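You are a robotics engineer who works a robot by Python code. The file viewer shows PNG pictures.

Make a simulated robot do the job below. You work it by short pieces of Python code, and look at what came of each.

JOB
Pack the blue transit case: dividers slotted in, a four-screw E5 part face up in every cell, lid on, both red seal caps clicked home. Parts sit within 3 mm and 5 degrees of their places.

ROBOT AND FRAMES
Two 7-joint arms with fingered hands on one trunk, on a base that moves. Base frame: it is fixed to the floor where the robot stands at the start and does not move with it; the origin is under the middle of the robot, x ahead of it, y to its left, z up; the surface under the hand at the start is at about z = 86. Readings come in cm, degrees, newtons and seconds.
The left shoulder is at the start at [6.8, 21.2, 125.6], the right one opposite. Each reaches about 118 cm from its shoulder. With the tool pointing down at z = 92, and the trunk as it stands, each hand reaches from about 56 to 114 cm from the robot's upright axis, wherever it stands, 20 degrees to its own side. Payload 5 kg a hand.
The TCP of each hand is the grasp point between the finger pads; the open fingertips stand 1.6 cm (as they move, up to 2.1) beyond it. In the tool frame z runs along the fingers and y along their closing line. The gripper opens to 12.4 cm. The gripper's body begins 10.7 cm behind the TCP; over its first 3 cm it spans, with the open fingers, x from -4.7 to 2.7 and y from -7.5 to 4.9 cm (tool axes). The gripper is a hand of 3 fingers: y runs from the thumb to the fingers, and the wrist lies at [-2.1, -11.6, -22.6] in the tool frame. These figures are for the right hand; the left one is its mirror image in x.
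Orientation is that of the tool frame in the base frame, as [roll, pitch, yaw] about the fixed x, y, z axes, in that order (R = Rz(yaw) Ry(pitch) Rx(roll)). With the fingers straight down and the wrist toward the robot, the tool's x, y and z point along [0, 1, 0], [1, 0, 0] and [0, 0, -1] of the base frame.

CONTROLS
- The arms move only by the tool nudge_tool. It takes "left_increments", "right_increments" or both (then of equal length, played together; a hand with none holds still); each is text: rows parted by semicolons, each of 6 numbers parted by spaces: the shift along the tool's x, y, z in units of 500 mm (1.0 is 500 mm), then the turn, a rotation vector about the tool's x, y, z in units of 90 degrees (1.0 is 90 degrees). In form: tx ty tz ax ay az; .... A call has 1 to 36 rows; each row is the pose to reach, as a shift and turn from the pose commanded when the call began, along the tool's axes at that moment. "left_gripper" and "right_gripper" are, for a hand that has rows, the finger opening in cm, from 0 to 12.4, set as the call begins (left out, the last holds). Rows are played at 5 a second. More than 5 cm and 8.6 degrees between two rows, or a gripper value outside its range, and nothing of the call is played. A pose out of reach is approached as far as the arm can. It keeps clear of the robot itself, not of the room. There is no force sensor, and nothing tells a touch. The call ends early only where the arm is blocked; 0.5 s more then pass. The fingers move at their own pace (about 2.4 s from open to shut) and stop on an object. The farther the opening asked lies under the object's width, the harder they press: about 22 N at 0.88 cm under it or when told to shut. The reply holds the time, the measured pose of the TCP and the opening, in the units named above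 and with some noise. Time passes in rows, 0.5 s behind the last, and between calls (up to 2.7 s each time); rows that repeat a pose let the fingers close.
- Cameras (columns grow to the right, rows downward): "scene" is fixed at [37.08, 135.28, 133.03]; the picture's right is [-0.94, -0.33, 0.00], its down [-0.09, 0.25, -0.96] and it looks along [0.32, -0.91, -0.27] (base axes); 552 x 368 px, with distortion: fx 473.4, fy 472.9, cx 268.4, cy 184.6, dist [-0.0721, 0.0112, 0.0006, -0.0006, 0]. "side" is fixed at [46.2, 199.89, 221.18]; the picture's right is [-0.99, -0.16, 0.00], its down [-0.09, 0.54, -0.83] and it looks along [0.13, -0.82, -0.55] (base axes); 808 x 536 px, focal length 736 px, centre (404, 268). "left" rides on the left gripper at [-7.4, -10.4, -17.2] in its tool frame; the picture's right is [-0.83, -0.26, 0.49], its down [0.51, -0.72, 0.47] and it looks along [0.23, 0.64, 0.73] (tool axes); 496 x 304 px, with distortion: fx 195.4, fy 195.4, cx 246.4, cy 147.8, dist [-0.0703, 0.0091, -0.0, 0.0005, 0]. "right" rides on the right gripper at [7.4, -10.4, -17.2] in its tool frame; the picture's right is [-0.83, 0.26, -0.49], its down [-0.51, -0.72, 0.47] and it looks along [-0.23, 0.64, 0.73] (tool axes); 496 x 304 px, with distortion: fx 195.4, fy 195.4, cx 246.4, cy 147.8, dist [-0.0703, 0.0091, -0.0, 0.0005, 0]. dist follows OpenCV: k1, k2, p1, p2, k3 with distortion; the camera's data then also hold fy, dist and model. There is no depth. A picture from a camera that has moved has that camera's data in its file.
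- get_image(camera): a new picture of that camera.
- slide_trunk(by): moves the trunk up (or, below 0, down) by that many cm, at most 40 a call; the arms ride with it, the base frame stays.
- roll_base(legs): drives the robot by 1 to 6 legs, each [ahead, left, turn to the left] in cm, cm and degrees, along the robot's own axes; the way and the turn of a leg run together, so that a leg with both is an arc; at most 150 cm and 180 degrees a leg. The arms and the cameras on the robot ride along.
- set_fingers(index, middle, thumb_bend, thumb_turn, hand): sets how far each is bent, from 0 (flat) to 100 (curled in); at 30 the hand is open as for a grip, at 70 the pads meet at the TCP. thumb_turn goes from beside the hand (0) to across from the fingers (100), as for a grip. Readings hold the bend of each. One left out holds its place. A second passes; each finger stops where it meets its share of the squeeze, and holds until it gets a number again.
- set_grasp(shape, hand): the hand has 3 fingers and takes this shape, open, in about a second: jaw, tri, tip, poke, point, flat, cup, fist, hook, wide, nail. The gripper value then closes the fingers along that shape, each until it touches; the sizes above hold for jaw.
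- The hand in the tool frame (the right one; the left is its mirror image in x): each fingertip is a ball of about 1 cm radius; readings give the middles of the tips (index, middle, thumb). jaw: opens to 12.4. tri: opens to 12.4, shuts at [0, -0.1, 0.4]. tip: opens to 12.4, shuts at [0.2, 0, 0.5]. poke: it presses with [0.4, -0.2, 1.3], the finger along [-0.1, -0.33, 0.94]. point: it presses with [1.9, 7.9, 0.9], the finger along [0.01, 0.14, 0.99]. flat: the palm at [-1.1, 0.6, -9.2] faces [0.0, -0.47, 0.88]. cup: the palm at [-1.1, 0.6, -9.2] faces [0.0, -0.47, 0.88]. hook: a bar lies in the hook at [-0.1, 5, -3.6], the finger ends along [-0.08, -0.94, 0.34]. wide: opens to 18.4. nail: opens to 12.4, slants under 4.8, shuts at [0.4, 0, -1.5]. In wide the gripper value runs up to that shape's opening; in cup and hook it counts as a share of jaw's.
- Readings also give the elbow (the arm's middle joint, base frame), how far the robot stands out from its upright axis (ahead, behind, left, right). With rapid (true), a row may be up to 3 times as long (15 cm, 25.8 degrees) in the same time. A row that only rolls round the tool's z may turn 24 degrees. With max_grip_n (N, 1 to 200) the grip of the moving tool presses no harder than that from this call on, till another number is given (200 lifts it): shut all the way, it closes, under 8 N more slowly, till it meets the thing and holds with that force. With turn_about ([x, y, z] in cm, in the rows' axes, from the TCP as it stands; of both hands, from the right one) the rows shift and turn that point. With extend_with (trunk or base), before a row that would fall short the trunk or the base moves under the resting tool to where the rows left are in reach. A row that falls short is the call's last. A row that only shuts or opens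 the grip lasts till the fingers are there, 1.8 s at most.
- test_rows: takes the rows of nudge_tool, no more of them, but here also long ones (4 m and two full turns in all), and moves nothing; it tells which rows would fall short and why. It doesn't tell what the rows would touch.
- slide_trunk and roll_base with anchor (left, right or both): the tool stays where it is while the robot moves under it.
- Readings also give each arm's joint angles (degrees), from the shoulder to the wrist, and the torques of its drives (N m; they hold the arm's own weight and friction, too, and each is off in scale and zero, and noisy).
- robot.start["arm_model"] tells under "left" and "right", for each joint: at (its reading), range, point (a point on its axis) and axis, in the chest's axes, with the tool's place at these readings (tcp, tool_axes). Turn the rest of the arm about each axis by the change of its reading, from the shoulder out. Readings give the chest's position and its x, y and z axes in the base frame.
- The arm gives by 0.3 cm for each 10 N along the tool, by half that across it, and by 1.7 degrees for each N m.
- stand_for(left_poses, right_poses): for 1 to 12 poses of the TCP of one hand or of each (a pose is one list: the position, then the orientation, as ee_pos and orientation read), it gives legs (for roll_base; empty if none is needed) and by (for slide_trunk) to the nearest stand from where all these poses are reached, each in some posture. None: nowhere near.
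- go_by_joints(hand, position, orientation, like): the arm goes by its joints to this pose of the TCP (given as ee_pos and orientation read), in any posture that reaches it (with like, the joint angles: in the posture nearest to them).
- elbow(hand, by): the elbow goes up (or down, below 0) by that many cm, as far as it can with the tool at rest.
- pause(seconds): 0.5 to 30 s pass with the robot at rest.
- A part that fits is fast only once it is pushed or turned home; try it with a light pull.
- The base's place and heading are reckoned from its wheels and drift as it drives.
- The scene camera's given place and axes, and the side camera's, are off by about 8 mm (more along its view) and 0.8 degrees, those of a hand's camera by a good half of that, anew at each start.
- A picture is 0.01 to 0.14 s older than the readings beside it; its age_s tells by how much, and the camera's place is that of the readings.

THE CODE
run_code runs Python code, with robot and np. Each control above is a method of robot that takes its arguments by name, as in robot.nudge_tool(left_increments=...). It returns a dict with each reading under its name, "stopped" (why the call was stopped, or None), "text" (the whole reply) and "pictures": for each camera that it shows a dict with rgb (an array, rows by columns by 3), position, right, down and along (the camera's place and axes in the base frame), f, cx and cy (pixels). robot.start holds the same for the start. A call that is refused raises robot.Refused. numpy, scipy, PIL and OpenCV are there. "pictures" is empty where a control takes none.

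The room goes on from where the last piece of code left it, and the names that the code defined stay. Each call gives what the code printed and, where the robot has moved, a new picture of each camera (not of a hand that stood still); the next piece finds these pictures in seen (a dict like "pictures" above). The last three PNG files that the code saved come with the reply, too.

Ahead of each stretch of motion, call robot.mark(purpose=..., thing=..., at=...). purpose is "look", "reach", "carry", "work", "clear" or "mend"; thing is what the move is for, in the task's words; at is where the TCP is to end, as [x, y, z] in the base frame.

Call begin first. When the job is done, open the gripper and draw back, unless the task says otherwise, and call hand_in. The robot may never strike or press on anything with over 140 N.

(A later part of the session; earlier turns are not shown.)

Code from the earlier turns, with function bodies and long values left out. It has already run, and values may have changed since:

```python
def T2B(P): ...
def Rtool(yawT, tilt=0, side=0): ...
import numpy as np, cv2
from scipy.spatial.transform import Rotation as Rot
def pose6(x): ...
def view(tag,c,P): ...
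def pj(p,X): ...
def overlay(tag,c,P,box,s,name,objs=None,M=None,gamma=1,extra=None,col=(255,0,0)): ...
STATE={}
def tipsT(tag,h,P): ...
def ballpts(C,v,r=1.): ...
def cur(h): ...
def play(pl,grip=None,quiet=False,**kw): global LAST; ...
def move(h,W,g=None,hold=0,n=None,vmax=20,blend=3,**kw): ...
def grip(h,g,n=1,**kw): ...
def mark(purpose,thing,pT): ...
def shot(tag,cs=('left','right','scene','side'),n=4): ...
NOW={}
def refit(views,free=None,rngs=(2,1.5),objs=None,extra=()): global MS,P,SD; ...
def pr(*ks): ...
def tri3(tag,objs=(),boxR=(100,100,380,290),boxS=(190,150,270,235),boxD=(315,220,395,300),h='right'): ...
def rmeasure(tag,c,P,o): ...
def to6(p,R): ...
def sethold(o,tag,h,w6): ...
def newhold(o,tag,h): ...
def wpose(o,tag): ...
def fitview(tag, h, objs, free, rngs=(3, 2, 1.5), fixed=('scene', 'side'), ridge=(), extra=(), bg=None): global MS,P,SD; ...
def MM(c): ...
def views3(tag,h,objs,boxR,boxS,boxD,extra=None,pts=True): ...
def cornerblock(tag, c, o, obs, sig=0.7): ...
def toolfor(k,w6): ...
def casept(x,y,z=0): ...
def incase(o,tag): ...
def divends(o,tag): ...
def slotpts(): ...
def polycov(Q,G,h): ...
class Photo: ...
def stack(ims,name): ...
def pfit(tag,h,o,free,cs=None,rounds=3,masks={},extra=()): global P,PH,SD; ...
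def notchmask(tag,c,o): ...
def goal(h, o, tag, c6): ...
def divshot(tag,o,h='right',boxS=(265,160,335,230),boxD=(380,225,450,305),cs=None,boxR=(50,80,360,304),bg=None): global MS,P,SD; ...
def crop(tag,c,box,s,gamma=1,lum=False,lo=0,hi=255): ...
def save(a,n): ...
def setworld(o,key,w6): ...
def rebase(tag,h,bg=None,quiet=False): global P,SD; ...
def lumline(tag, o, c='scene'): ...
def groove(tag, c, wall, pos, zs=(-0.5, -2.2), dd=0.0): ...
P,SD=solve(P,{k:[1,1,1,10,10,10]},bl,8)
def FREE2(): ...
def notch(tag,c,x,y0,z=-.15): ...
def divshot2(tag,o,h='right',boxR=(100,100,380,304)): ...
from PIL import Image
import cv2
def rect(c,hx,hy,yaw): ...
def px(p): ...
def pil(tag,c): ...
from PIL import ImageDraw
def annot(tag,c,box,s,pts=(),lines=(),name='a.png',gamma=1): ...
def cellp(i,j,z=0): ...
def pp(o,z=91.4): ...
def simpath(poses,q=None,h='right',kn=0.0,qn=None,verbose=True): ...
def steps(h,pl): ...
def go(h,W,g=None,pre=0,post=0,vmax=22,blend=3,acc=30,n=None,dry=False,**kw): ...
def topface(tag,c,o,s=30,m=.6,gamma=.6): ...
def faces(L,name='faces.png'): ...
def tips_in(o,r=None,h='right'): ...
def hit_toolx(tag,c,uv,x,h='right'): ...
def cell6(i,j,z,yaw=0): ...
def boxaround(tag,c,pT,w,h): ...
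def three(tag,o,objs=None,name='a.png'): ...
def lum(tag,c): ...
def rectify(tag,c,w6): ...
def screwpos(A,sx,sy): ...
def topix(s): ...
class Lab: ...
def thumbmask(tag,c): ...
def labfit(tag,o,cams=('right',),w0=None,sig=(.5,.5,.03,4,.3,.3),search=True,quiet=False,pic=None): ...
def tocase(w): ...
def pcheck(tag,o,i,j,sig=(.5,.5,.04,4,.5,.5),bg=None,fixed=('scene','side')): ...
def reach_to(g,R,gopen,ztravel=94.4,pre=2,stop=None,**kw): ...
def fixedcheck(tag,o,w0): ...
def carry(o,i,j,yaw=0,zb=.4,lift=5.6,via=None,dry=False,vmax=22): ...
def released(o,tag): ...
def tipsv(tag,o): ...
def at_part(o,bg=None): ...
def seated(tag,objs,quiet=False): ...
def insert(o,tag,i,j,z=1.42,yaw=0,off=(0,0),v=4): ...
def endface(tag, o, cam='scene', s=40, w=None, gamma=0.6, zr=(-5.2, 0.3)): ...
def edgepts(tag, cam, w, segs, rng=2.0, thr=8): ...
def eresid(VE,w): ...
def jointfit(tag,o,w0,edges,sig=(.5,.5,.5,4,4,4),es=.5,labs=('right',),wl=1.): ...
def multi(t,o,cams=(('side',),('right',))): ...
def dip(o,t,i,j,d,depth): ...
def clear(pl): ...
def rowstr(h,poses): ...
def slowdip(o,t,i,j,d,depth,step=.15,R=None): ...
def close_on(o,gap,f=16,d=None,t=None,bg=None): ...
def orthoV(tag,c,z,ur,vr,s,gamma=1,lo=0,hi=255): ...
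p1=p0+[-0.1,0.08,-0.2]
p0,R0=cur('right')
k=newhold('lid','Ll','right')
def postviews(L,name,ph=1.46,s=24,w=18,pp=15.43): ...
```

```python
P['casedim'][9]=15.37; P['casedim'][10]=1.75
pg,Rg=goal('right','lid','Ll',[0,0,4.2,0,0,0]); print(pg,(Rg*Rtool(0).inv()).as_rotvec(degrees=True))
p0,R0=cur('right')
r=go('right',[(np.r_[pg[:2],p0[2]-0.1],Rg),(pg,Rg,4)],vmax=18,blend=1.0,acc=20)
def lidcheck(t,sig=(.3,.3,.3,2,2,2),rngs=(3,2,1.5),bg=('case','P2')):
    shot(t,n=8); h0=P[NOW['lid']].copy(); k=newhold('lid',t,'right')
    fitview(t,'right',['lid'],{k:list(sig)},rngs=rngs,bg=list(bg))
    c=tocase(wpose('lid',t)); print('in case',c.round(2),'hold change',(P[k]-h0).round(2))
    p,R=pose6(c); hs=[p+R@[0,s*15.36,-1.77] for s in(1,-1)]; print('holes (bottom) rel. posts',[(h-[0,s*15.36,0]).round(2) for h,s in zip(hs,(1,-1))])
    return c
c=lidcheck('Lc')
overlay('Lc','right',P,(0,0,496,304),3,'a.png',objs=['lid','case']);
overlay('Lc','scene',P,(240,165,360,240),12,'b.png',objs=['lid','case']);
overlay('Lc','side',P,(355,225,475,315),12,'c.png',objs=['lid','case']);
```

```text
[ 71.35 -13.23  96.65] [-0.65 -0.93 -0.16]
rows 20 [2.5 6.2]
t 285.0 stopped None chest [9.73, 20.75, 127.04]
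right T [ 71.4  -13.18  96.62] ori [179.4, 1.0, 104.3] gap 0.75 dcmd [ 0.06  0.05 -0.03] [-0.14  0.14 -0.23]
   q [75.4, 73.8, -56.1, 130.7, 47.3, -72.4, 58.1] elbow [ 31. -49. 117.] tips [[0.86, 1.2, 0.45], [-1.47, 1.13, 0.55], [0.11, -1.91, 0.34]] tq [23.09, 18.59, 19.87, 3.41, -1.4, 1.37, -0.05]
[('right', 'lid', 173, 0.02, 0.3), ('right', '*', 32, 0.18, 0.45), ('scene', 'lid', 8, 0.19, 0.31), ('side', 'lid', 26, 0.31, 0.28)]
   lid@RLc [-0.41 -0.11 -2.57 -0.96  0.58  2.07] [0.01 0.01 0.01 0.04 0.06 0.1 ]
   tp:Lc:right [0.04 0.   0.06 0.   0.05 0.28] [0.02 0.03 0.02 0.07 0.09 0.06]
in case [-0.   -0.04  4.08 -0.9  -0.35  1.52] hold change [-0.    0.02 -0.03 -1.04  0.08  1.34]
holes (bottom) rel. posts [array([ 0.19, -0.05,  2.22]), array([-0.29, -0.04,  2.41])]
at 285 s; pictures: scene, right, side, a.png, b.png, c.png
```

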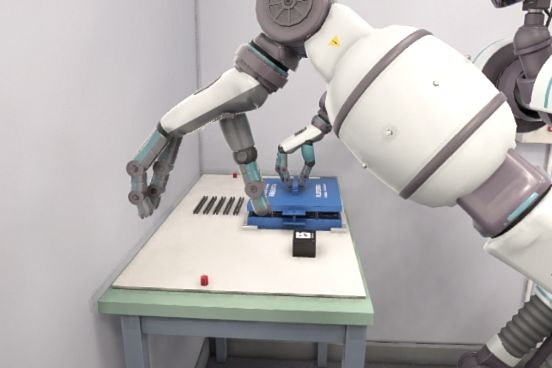

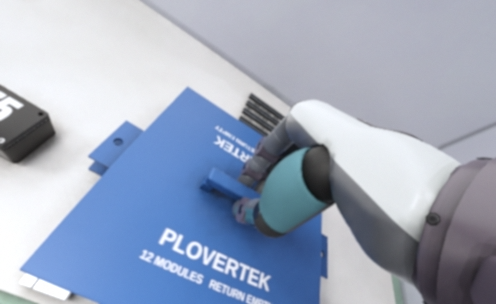

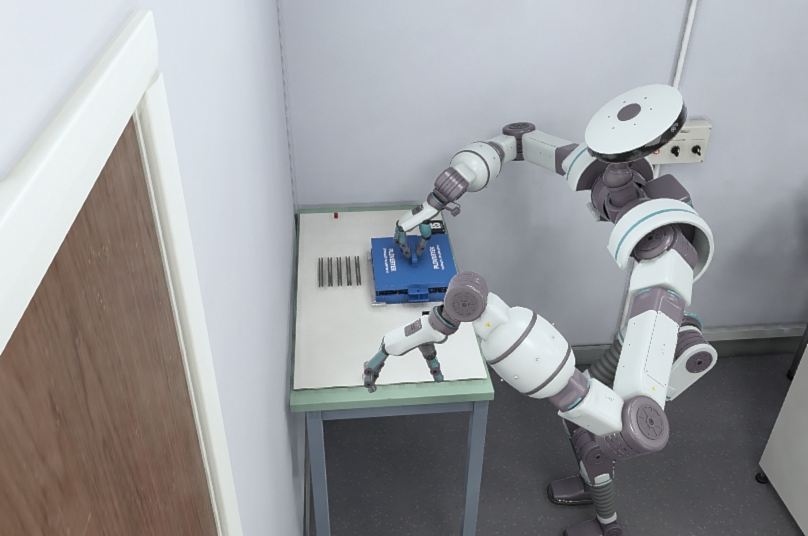

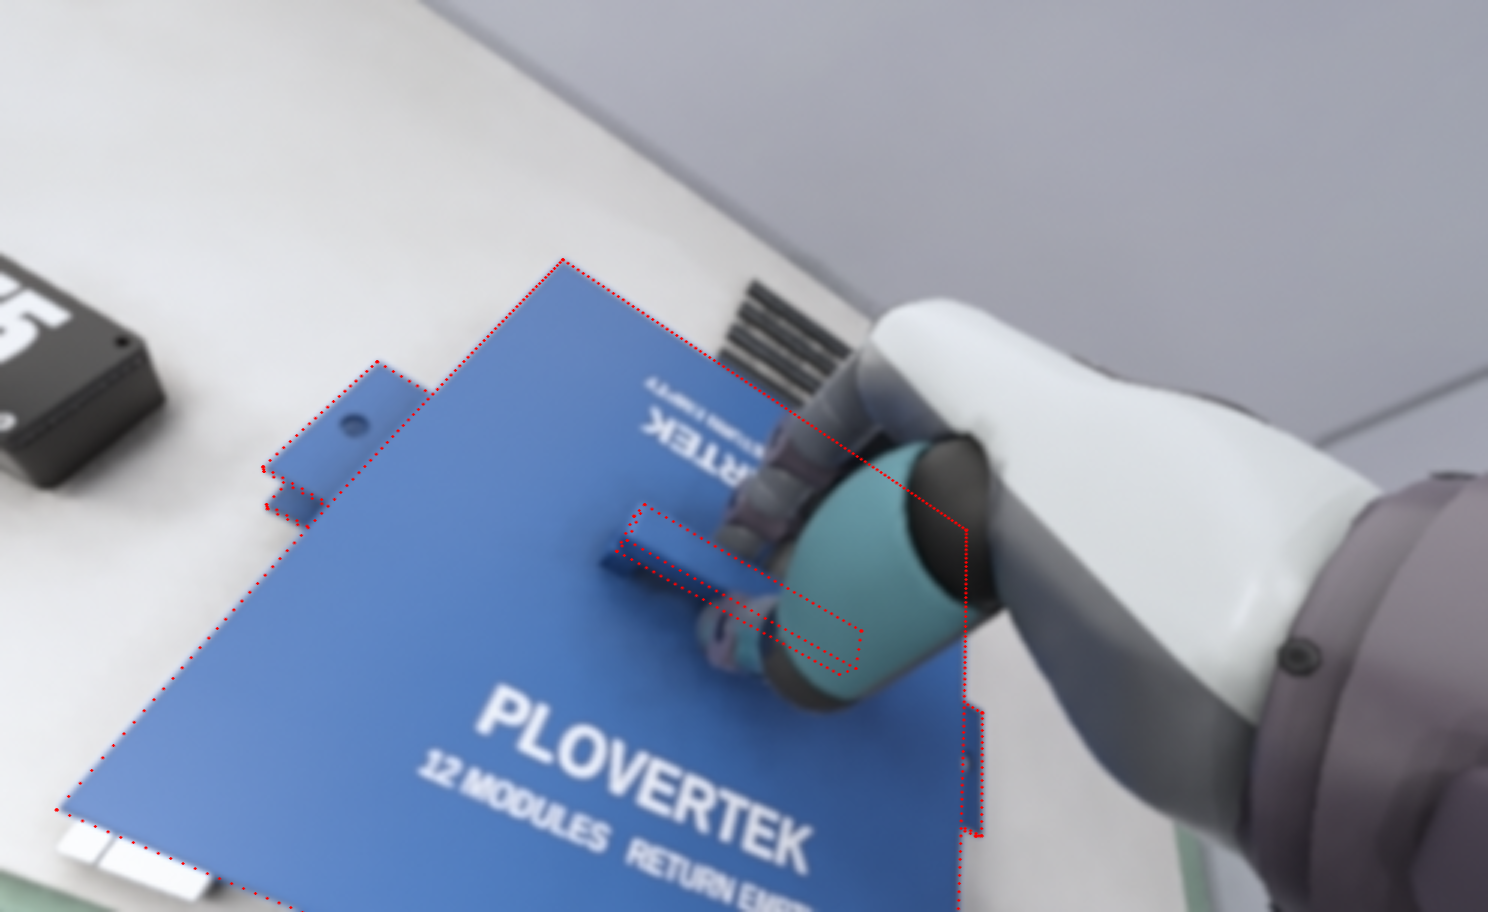

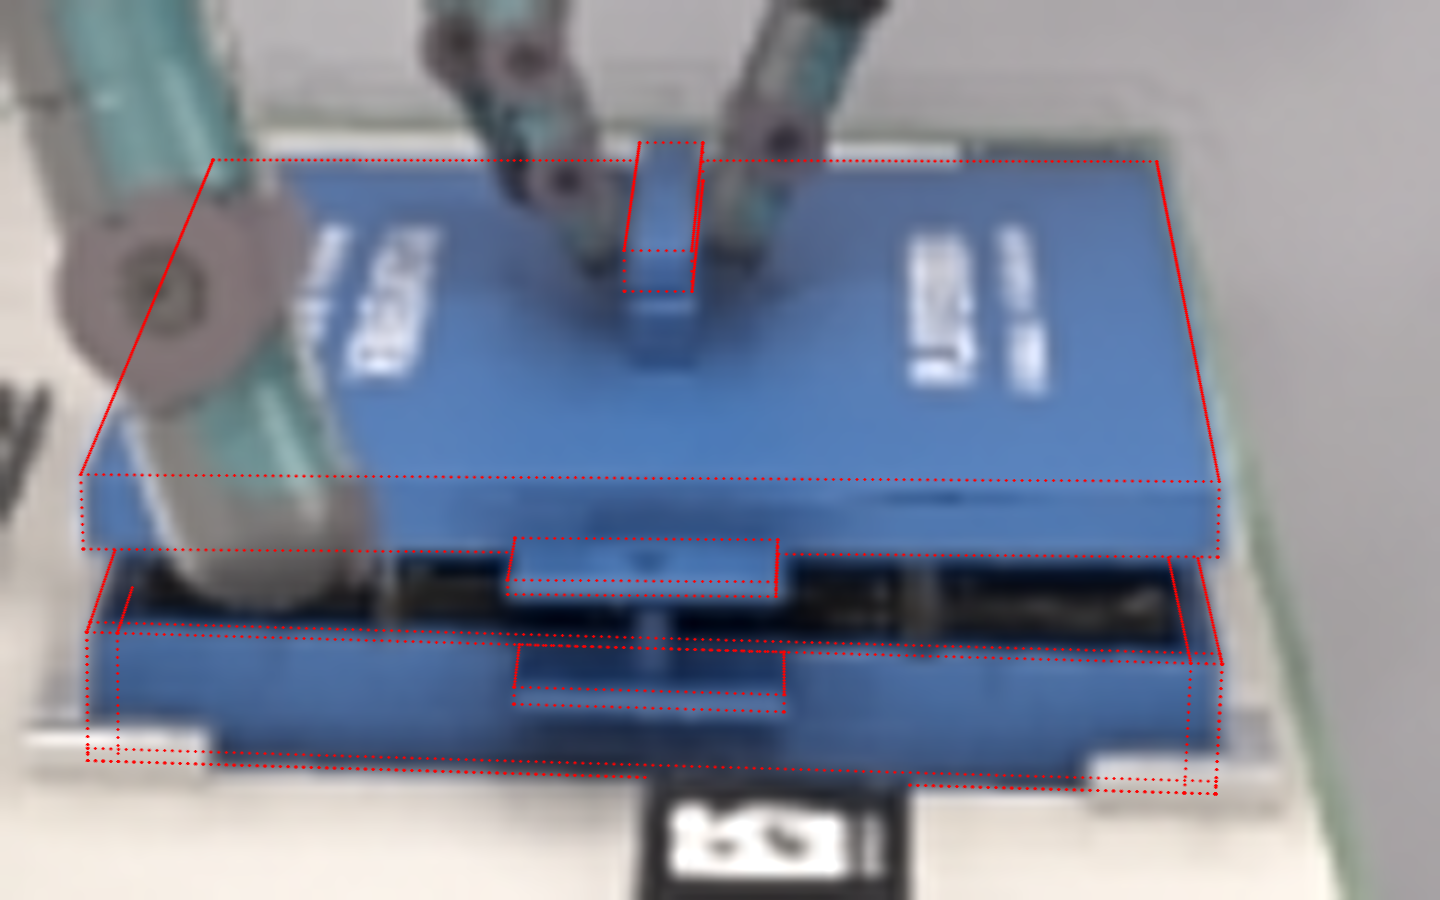

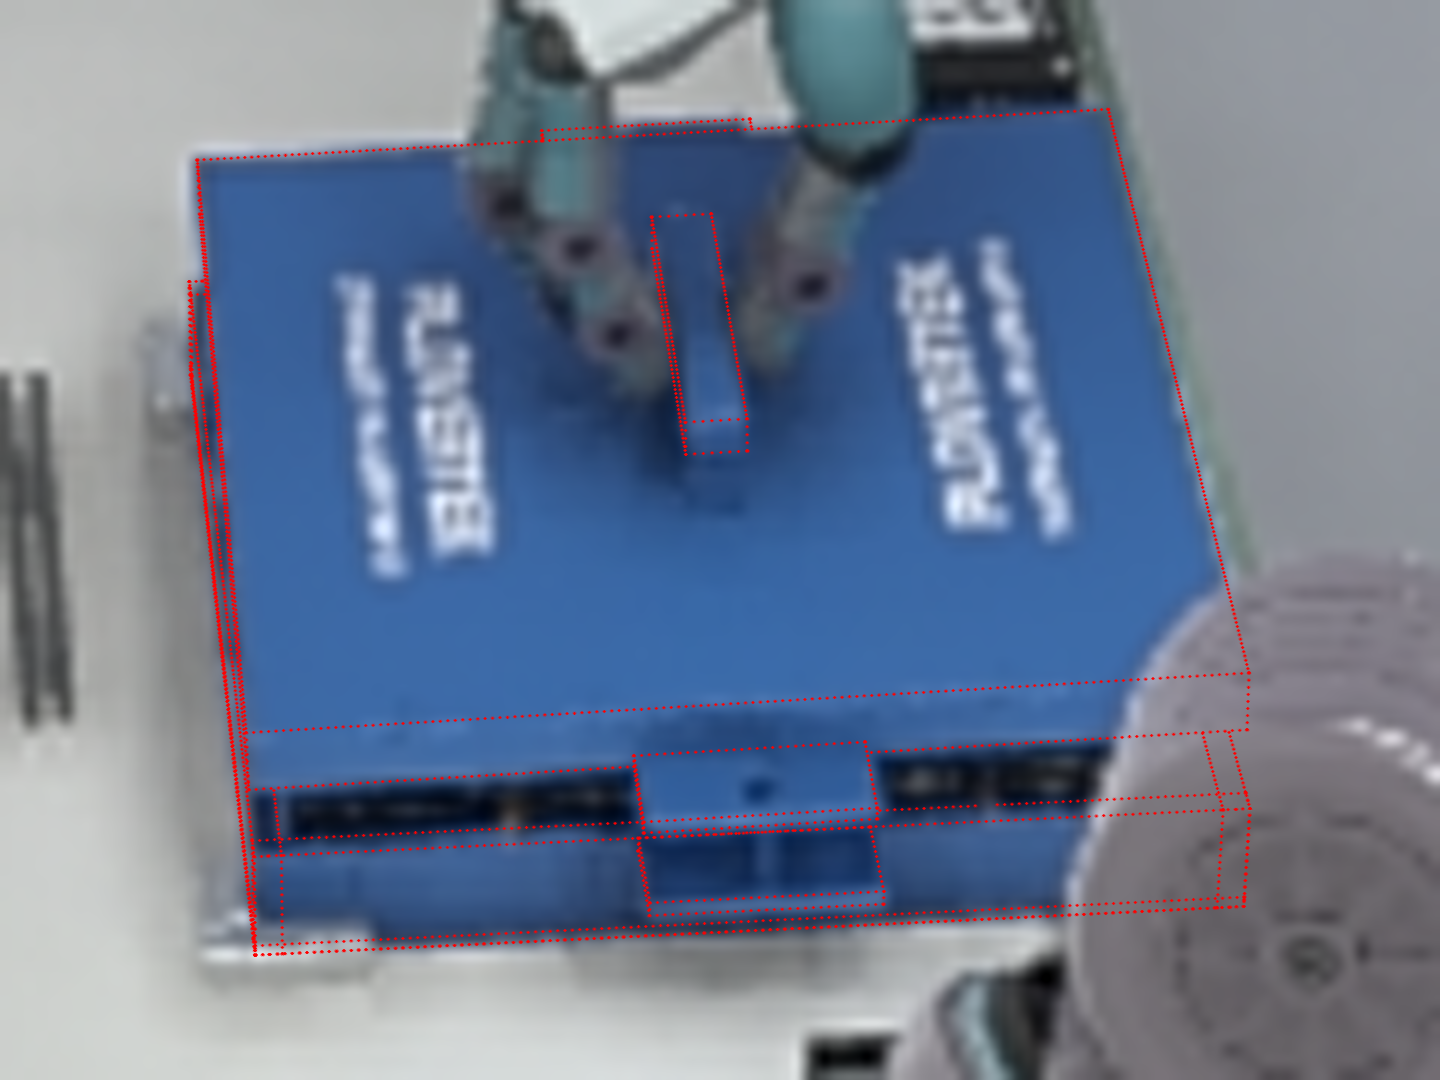

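```python
from scipy.optimize import least_squares
from scipy.ndimage import map_coordinates
LS=20
lx=np.arange(4.0,10.5,1/LS); ly=np.arange(-8.5,8.5,1/LS); LX,LY=np.meshgrid(lx,ly,indexing='ij')
def lidrect(t,c,w,sg):
    p,R=pose6(w); X=p+np.c_[sg*LX.ravel(),sg*LY.ravel(),0*LX.ravel()]@R.T
    V=view(t,c,P); uv=pj(V,X); im=V['f32'][...,0].astype(np.float32)
    return map_coordinates(im,[uv[:,1],uv[:,0]],order=3,cval=0).reshape(LX.shape)
ims=[lidrect(t,'right',P['lid'],sg) for t,sg in[('Lg',-1),('P12c',-1),('P5k',-1),('P12c',1),('P5k',1),('Lg',1)]]+[lidrect('Lc',c,wpose('lid','Lc'),sg) for c in('right','side','scene') for sg in(-1,1)]
Image.fromarray(cv2.resize(np.clip(np.vstack([np.hstack(ims[i:i+2]) for i in range(0,12,2)]),0,255).astype(np.uint8),None,fx=1.6,fy=1.6)).save('a.png')
```

```text
at 285 s; pictures: a.png
```

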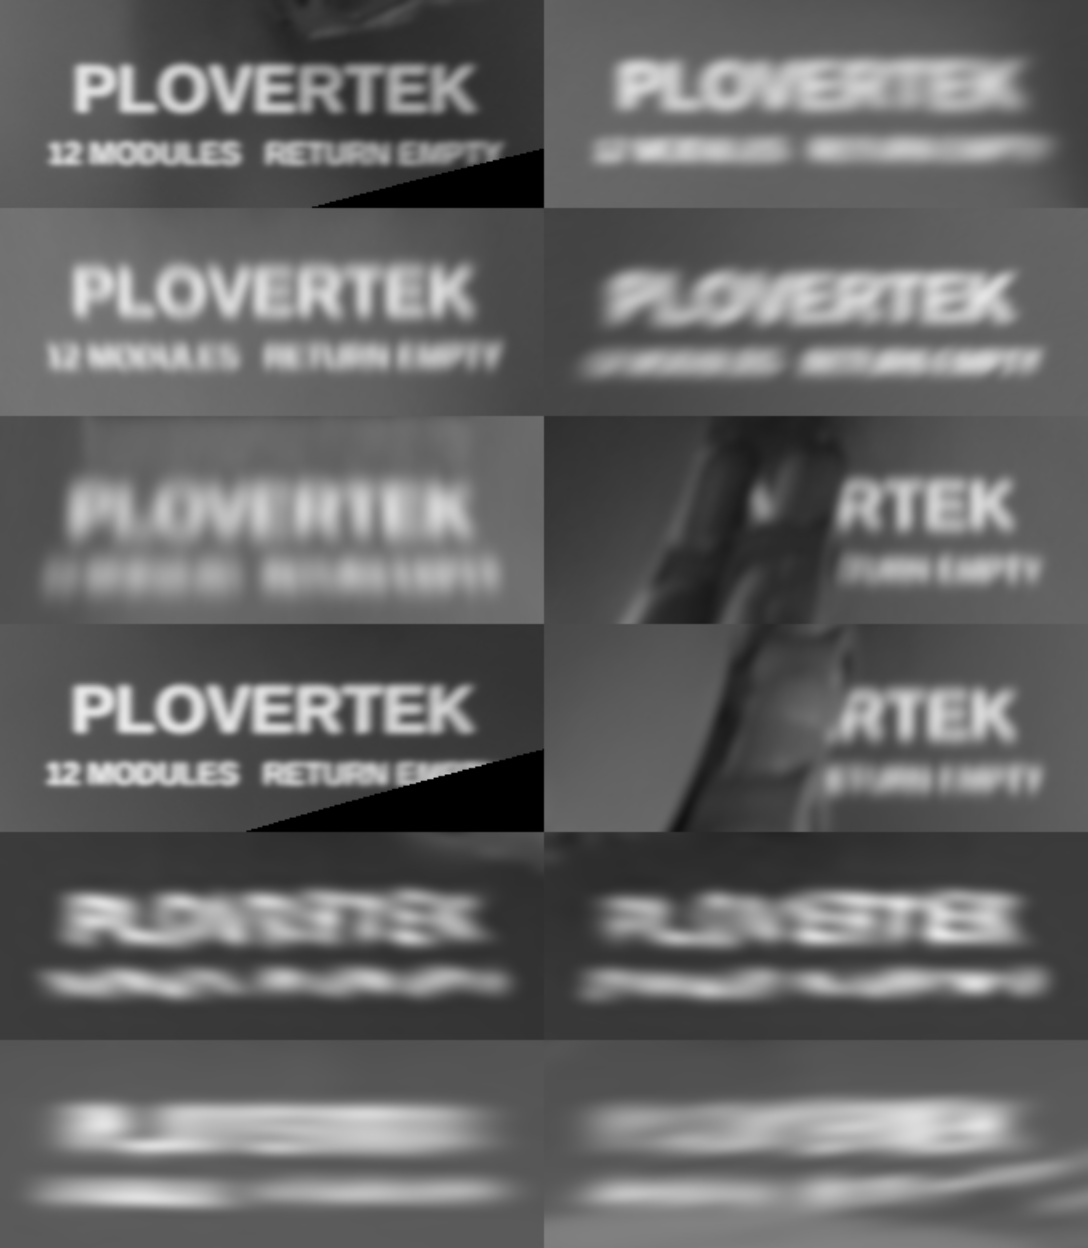

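```python
from scipy.ndimage import gaussian_filter
def epts(tag,cam,w,segs,rng=1.5):
    # segs: (a,b,outward,channel weights): channel falls going outward
    V=view(tag,cam,P); p,R=pose6(w); out=[]
    for n_,(a,b,nrm,cw) in enumerate(segs):
        I=(V['f32']@np.array(cw,float)).astype(np.float32)
        a,b,nrm=map(lambda x:np.array(x,float),(a,b,nrm)); ua,ub=pj(V,p+np.array([a,b])@R.T)[:,:2]; n=max(2,int(np.linalg.norm(ub-ua)/1.2))
        for s in np.linspace(0,1,n):
            X=a+(b-a)*s; q=pj(V,p+np.array([X,X+(b-a)*.01,X+.2*nrm])@R.T)[:,:2]; u=q[0]; t=(q[1]-u)/np.linalg.norm(q[1]-u); nn=np.array([-t[1],t[0]])
            if nn@(q[2]-u)<0: nn=-nn
            ds=np.arange(-rng-1,rng+1.01,.1); pr_=map_coordinates(I,[u[1]+ds*nn[1],u[0]+ds*nn[0]],order=3)
            g=-np.gradient(gaussian_filter(pr_,4),.1); g[:10]=0; g[-10:]=0; k=g.argmax()
            if g[k]>6 and 10<k<len(g)-11: out.append((X,nn,u+ds[k]*nn,n_))
    return V,out
DK=(-.5,-.5,0); BL=(0,0,1)
a_,b_,H_=12.7,13.71,1.77
SEG={'side':[((a_,-13,0),(a_,-8.5,0),(1,0,0),DK),((-a_,-13,0),(-a_,7,0),(-1,0,0),DK),((7,-b_,0),(12,-b_,0),(0,-1,0),DK),((-3.8,b_,-H_),(-8,b_,-H_),(0,0,-1),BL),((3.8,b_,-H_),(11,b_,-H_),(0,0,-1),BL),((-2.3,16.56,-H_),(2.3,16.56,-H_),(0,0,-1),BL)],
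     'scene':[((-a_,-6,0),(-a_,12.5,0),(-1,0,0),DK),((-3.8,b_,-H_),(-11,b_,-H_),(0,0,-1),BL),((3.8,b_,-H_),(5.5,b_,-H_),(0,0,-1),BL),((-4.5,-b_,0),(-7,-b_,0),(0,-1,0),DK),((6,-b_,0),(9,-b_,0),(0,-1,0),DK),((-2.3,16.56,-H_),(2.3,16.56,-H_),(0,0,-1),BL)]}
def lidedges(t,w=None):
    w=wpose('lid',t) if w is None else w
    for c in SEG:
        VE=epts(t,c,w,SEG[c]); r=-eresid(VE,w); ids=np.array([e[3] for e in VE[1]])
        for i in range(len(SEG[c])):
            x=r[ids==i]
            if len(x)>1: print(c,SEG[c][i][:2],len(x),'out px: mean',x.mean().round(2),'slope',(np.polyfit(np.linspace(0,1,len(x)),x,1)[0]).round(2),'sd',x.std().round(2))
lidedges('Lc')
annot('Lc','scene',(280,203,308,228),40,name='b.png',gamma=.6,pts=[casept(0,15.37,0),casept(0,15.37,1.75)])
annot('Lc','side',(404,283,432,306),40,name='c.png',gamma=.6,pts=[casept(0,15.37,0),casept(0,15.37,1.75)])
annot('Lc','right',(80,112,150,182),16,name='a.png',gamma=.6,pts=[casept(0,15.37,0),casept(0,15.37,1.75)]);
```

```text
side ((12.7, -13, 0), (12.7, -8.5, 0)) 6 out px: mean 0.43 slope -0.4 sd 0.17
side ((-12.7, -13, 0), (-12.7, 7, 0)) 28 out px: mean -0.03 slope -1.12 sd 0.49
side ((7, -13.71, 0), (12, -13.71, 0)) 12 out px: mean 0.02 slope -0.13 sd 0.11
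side ((-3.8, 13.71, -1.77), (-8, 13.71, -1.77)) 11 out px: mean 0.35 slope -0.31 sd 0.12
side ((3.8, 13.71, -1.77), (11, 13.71, -1.77)) 19 out px: mean 0.43 slope 0.1 sd 0.12
side ((-2.3, 16.56, -1.77), (2.3, 16.56, -1.77)) 12 out px: mean 0.27 slope -0.18 sd 0.08
scene ((-12.7, -6, 0), (-12.7, 12.5, 0)) 15 out px: mean 0.21 slope -0.27 sd 0.18
scene ((-3.8, 13.71, -1.77), (-11, 13.71, -1.77)) 22 out px: mean 0.43 slope 0.38 sd 0.15
scene ((3.8, 13.71, -1.77), (5.5, 13.71, -1.77)) 5 out px: mean 0.22 slope -0.2 sd 0.12
scene ((-4.5, -13.71, 0), (-7, -13.71, 0)) 6 out px: mean -0.15 slope -0.13 sd 0.05
scene ((6, -13.71, 0), (9, -13.71, 0)) 7 out px: mean 0.14 slope 0.17 sd 0.07
scene ((-2.3, 16.56, -1.77), (2.3, 16.56, -1.77)) 14 out px: mean 0.38 slope 0.1 sd 0.11
at 285 s; pictures: b.png, c.png, a.png
```

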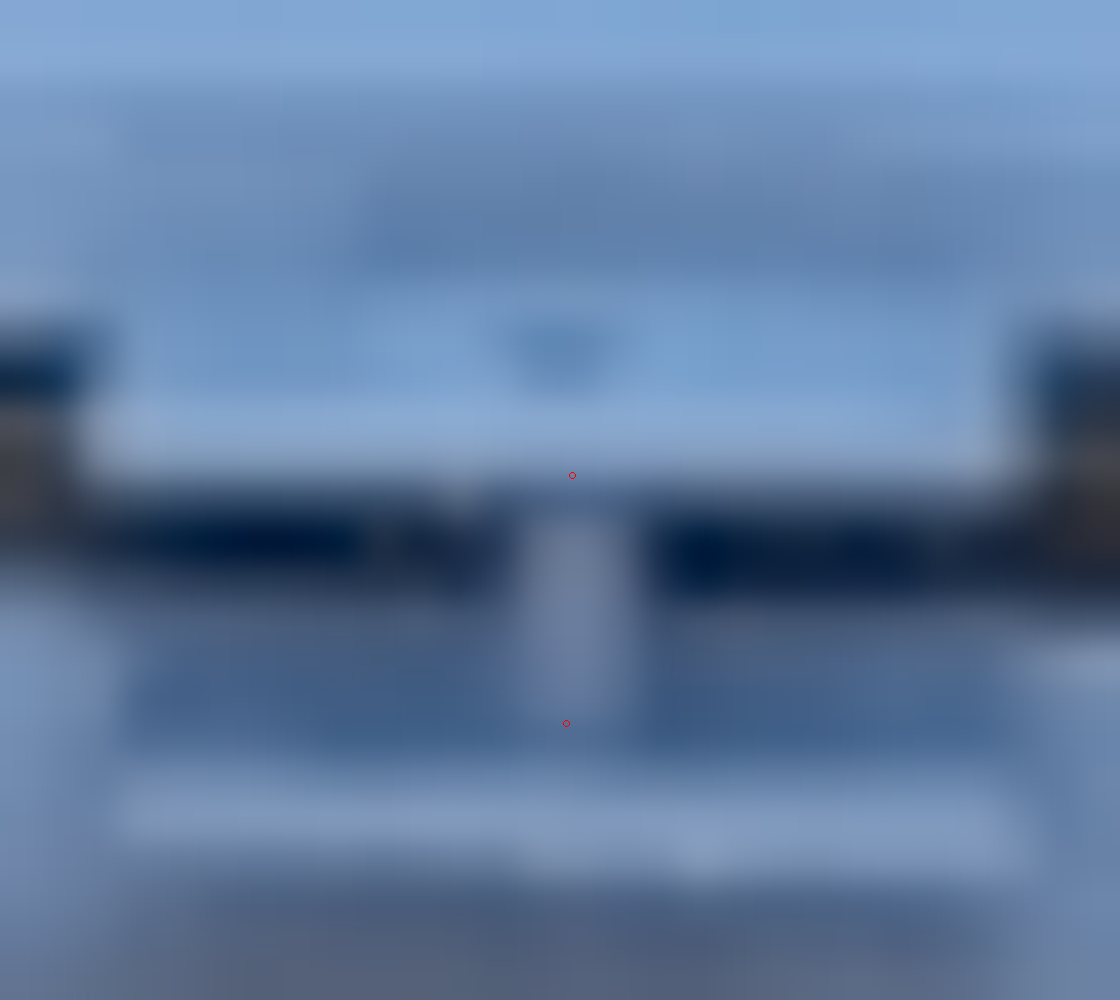

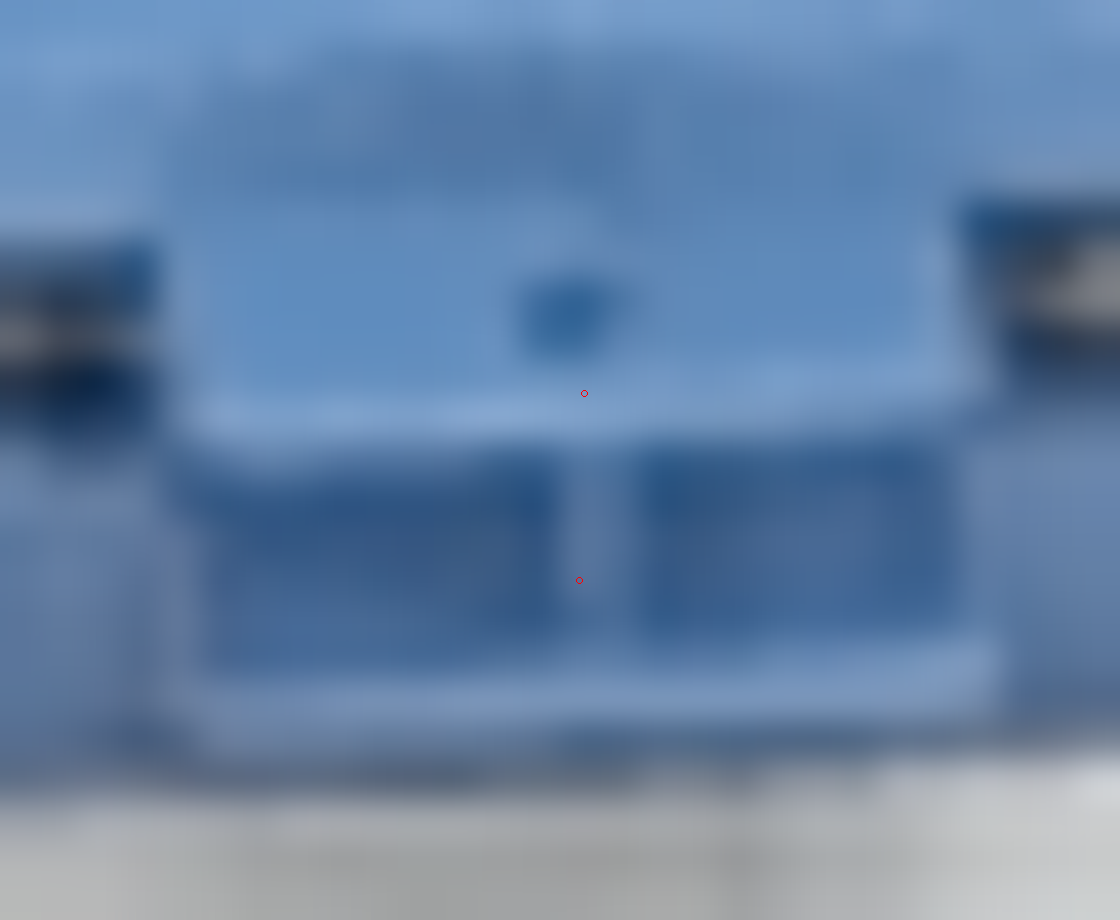

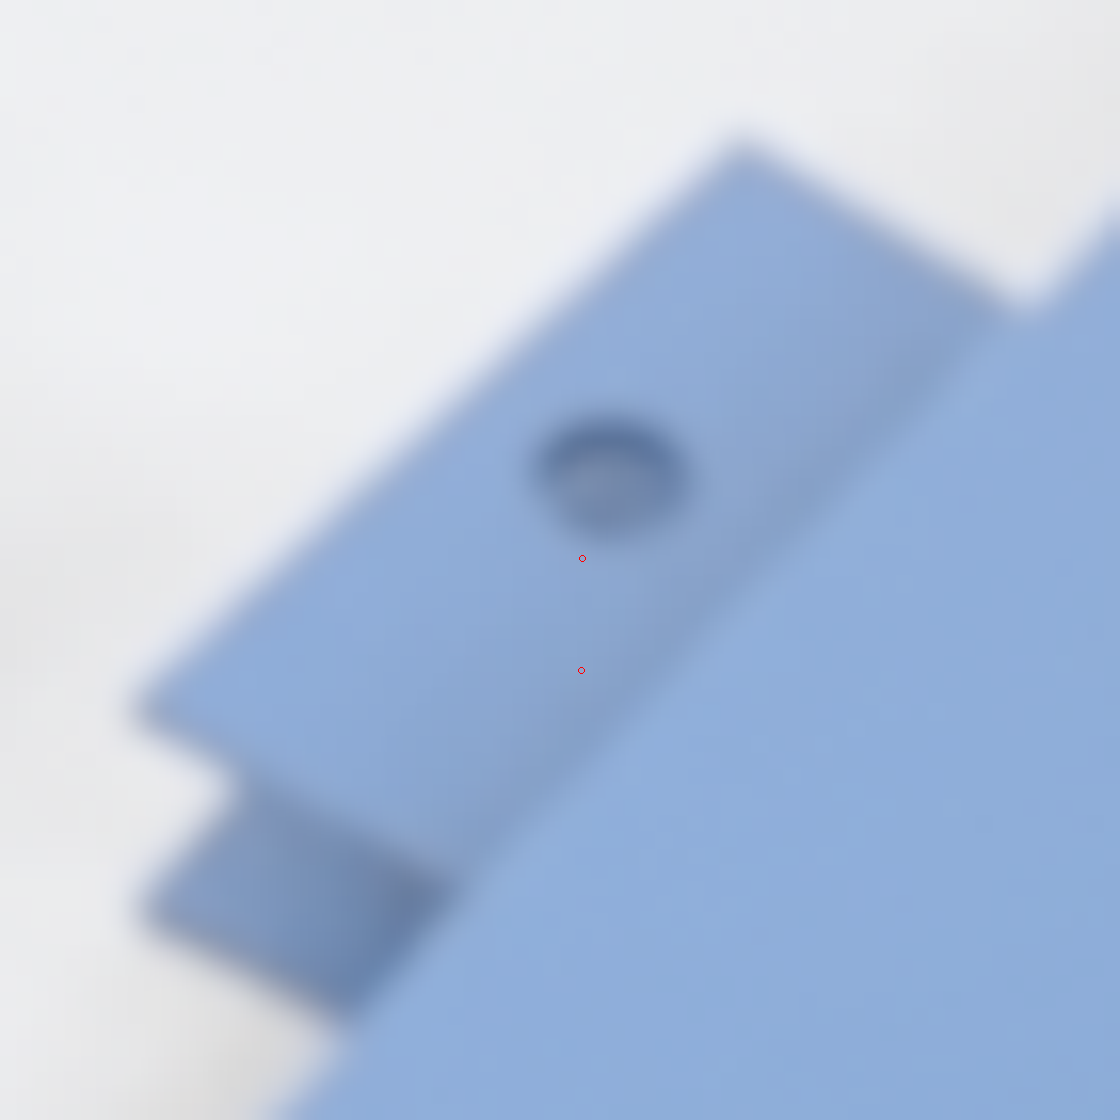

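```python
pg,Rg=goal('right','lid','Lc',[0,0,4.0,0.05,0,0]); p0,R0=cur('right'); print(pg-p0,(Rg*R0.inv()).as_rotvec(degrees=True))
r=go('right',[(pg,Rg,2)],n=3)
c=lidcheck('Lc2',sig=(.1,.1,.1,1,1,1),rngs=(2,1.5))
lidedges('Lc2')
annot('Lc2','scene',(280,203,308,228),40,name='b.png',gamma=.6,pts=[casept(0,15.37,0),casept(0,15.37,1.75)])
annot('Lc2','side',(404,283,432,306),40,name='c.png',gamma=.6,pts=[casept(0,15.37,0),casept(0,15.37,1.75)])
annot('Lc2','right',(80,112,150,182),16,name='a.png',gamma=.6,pts=[casept(0,15.37,0),casept(0,15.37,1.75)]);
```

```text
[-0.07  0.03 -0.07] [ 0.71 -1.39  0.95]
rows 3 [0.  0.6]
t 285.9 stopped None chest [9.73, 20.75, 127.04]
right T [ 71.23 -13.13  96.69] ori [177.9, 0.7, 105.3] gap 0.75 dcmd [-0.05  0.08  0.11] [-0.17  0.16 -0.17]
   q [74.6, 74.7, -56.1, 131.6, 45.9, -70.3, 58.3] elbow [ 30. -49. 118.] tips [[0.86, 1.2, 0.45], [-1.47, 1.13, 0.55], [0.11, -1.91, 0.34]] tq [21.34, 19.67, 19.15, 3.97, -1.36, 1.47, 0.11]
[('right', 'lid', 175, 0.05, 0.3), ('right', '*', 33, 0.13, 0.47), ('scene', 'lid', 15, -0.12, 0.15), ('side', 'lid', 19, 0.25, 0.42)]
   lid@RLc2 [-0.43 -0.1  -2.58 -1.23  0.49  2.17] [0.01 0.01 0.01 0.04 0.06 0.09]
   tp:Lc2:right [-0.02  0.02 -0.09 -0.01  0.04  0.13] [0.03 0.03 0.02 0.07 0.09 0.07]
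in case [-0.17  0.06  3.99 -0.29 -0.21  0.13] hold change [-0.01  0.01 -0.01 -0.27 -0.08  0.1 ]
holes (bottom) rel. posts [array([-0.09,  0.06,  2.16]), array([-0.25,  0.06,  2.27])]
side ((12.7, -13, 0), (12.7, -8.5, 0)) 6 out px: mean 0.43 slope -0.09 sd 0.07
side ((-12.7, -13, 0), (-12.7, 7, 0)) 26 out px: mean -0.08 slope -1.48 sd 0.59
side ((7, -13.71, 0), (12, -13.71, 0)) 12 out px: mean -0.12 slope 0.13 sd 0.07
side ((-3.8, 13.71, -1.77), (-8, 13.71, -1.77)) 11 out px: mean 0.45 slope 1.07 sd 0.35
side ((3.8, 13.71, -1.77), (11, 13.71, -1.77)) 19 out px: mean 0.34 slope -0.05 sd 0.13
side ((-2.3, 16.56, -1.77), (2.3, 16.56, -1.77)) 12 out px: mean 0.19 slope 0.06 sd 0.08
scene ((-12.7, -6, 0), (-12.7, 12.5, 0)) 16 out px: mean -0.04 slope -0.48 sd 0.21
scene ((-3.8, 13.71, -1.77), (-11, 13.71, -1.77)) 22 out px: mean 0.26 slope 0.3 sd 0.15
scene ((3.8, 13.71, -1.77), (5.5, 13.71, -1.77)) 5 out px: mean 0.2 slope -0.16 sd 0.09
scene ((-4.5, -13.71, 0), (-7, -13.71, 0)) 6 out px: mean -0.0 slope -0.23 sd 0.08
scene ((6, -13.71, 0), (9, -13.71, 0)) 7 out px: mean -0.03 slope 0.45 sd 0.16
scene ((-2.3, 16.56, -1.77), (2.3, 16.56, -1.77)) 14 out px: mean 0.29 slope -0.16 sd 0.16
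at 286 s; pictures: scene, side, b.png, c.png, a.png
```

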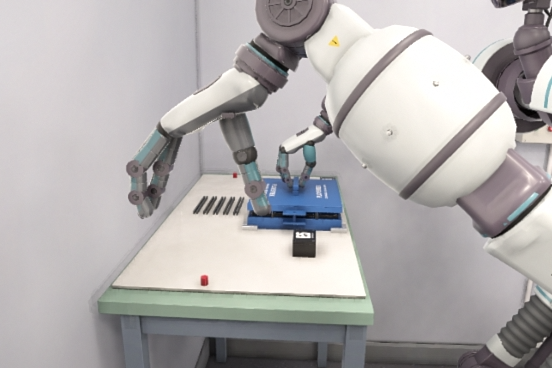

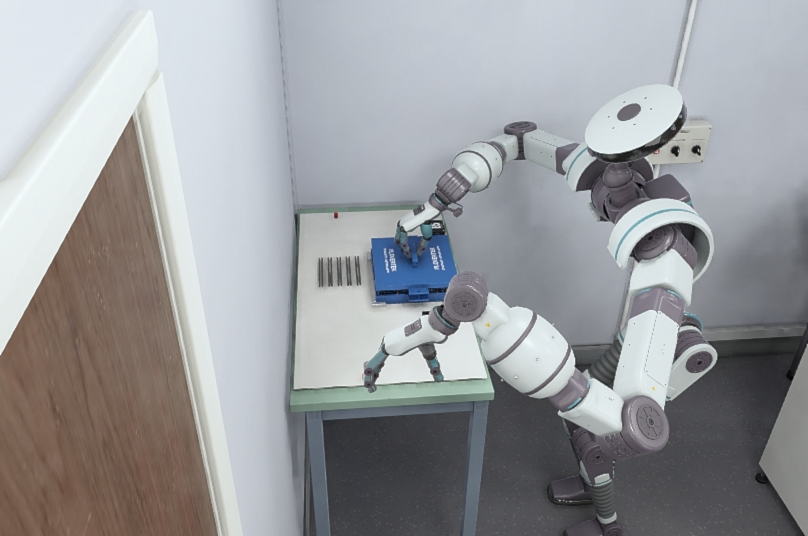

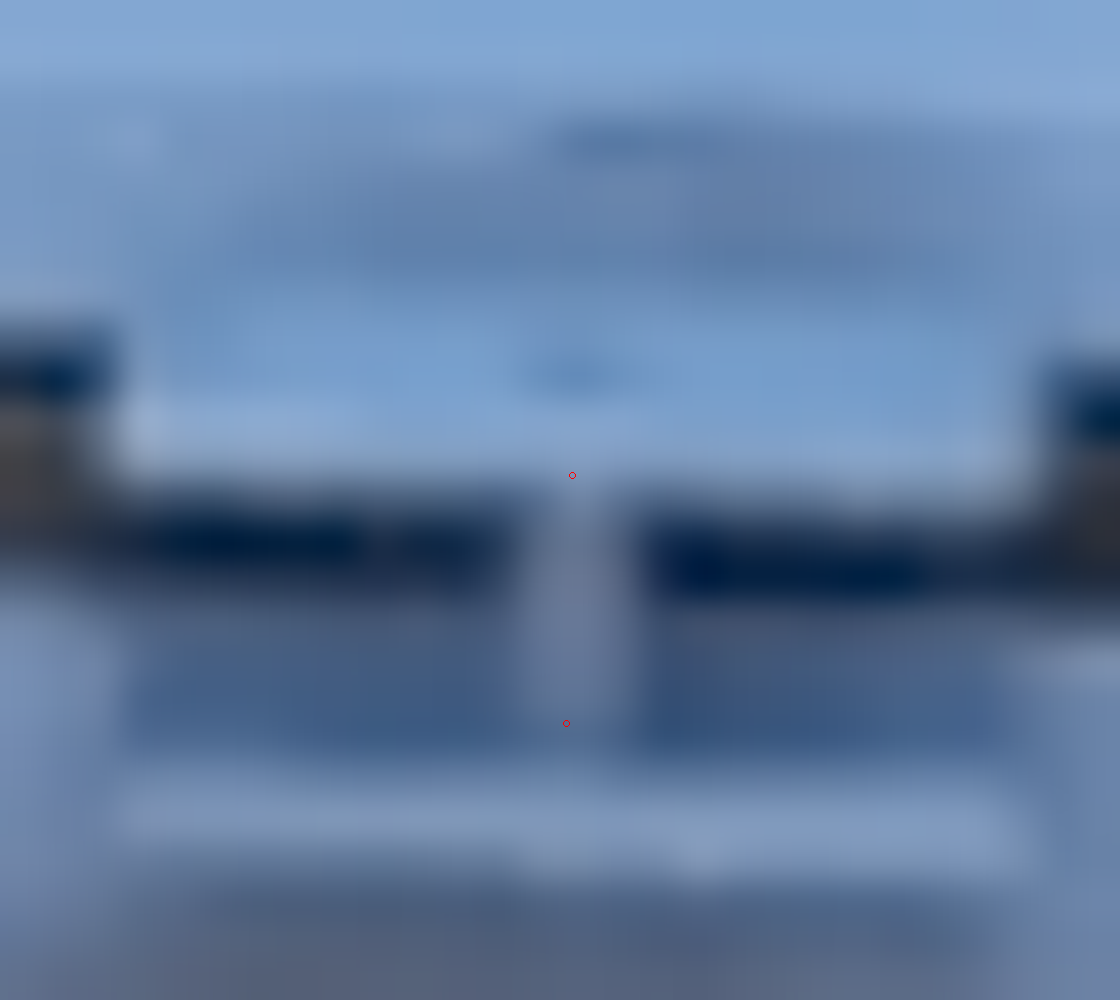

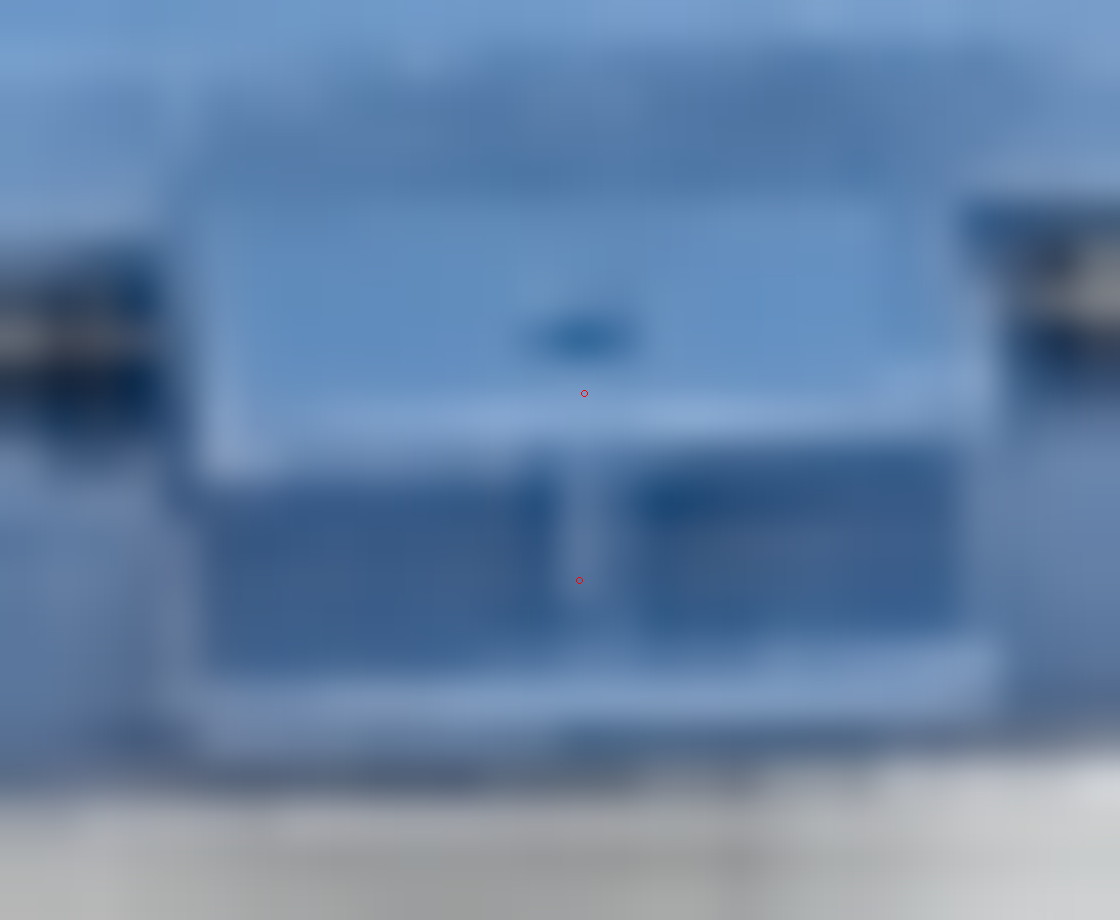

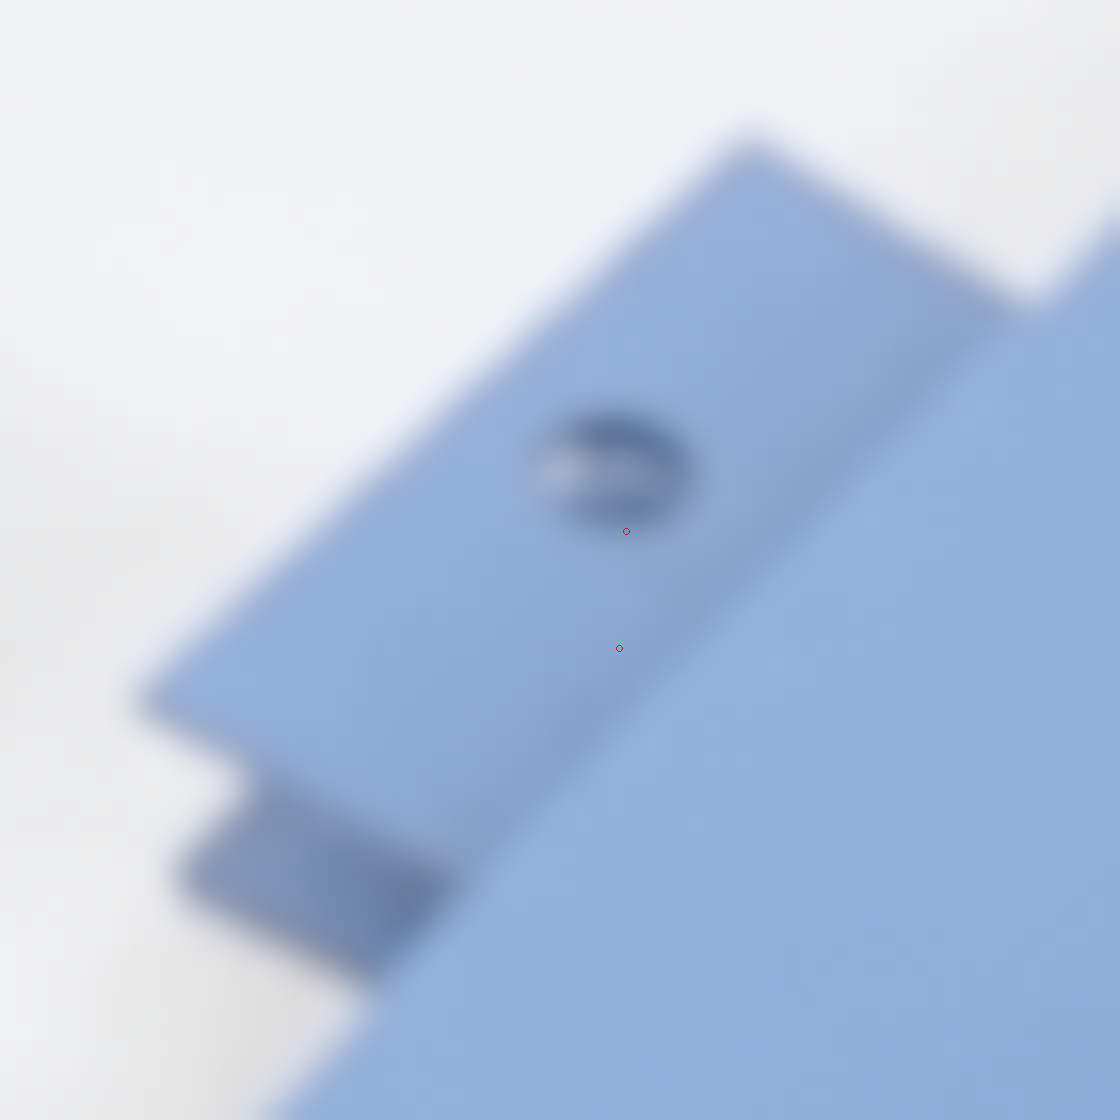

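```python
p0,R0=cur('right'); d=np.array([0.18,-0.06,0]); R1=Rot.from_euler('z',0.6,degrees=True)*R0
zs=[0,0,.15,.3,.45,.6,.75,.9,1.05]
r=play({'right':[(T2B(p0+d-[0,0,z]),R1) for z in zs]})
c=lidcheck('Ld',sig=(.2,.2,.3,1,2,2),rngs=(3,2,1.5))
annot('Ld','scene',(240,175,360,240),11,name='b.png',gamma=.7)
overlay('Ld','right',P,(0,0,496,304),3,'c.png',objs=['lid','case']);
annot('Ld','right',(80,112,150,182),12,name='a.png',gamma=.6,pts=[casept(0,15.37,0),casept(0,15.37,1.75)]);
```

```text
t 288.0 stopped None chest [9.73, 20.78, 127.04]
right T [ 71.59 -13.22  95.69] ori [177.8, 0.7, 105.9] gap 0.72 dcmd [0.13 0.05 0.16] [-0.17  0.06 -0.17]
   q [73.8, 74.5, -56.3, 130.9, 45.1, -69.2, 57.8] elbow [ 30. -49. 117.] tips [[0.86, 1.2, 0.45], [-1.6, 1.23, 0.43], [0.11, -1.91, 0.34]] tq [21.96, 21.18, 18.05, 3.8, -1.38, 1.04, 0.04]
[('right', 'lid', 172, 0.03, 0.3), ('right', 'P2', 31, 0.2, 0.43), ('scene', 'lid', 49, -0.03, 0.08), ('side', 'lid', 39, 0.08, 0.29)]
   lid@RLd [-0.42 -0.17 -2.57 -0.71 -0.82  1.8 ] [0.01 0.01 0.01 0.04 0.06 0.09]
   tp:Ld:right [ 0.04  0.05 -0.   -0.08 -0.03  0.2 ] [0.02 0.03 0.02 0.07 0.09 0.05]
in case [ 0.17 -0.01  3.13  0.84 -1.55 -0.37] hold change [ 0.01 -0.07  0.01  0.53 -1.32 -0.37]
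holes (bottom) rel. posts [array([-0.04, -0.06,  0.94]), array([ 0.41, -0.05,  1.78])]
at 288 s; pictures: scene, right, side, b.png, c.png, a.png
```

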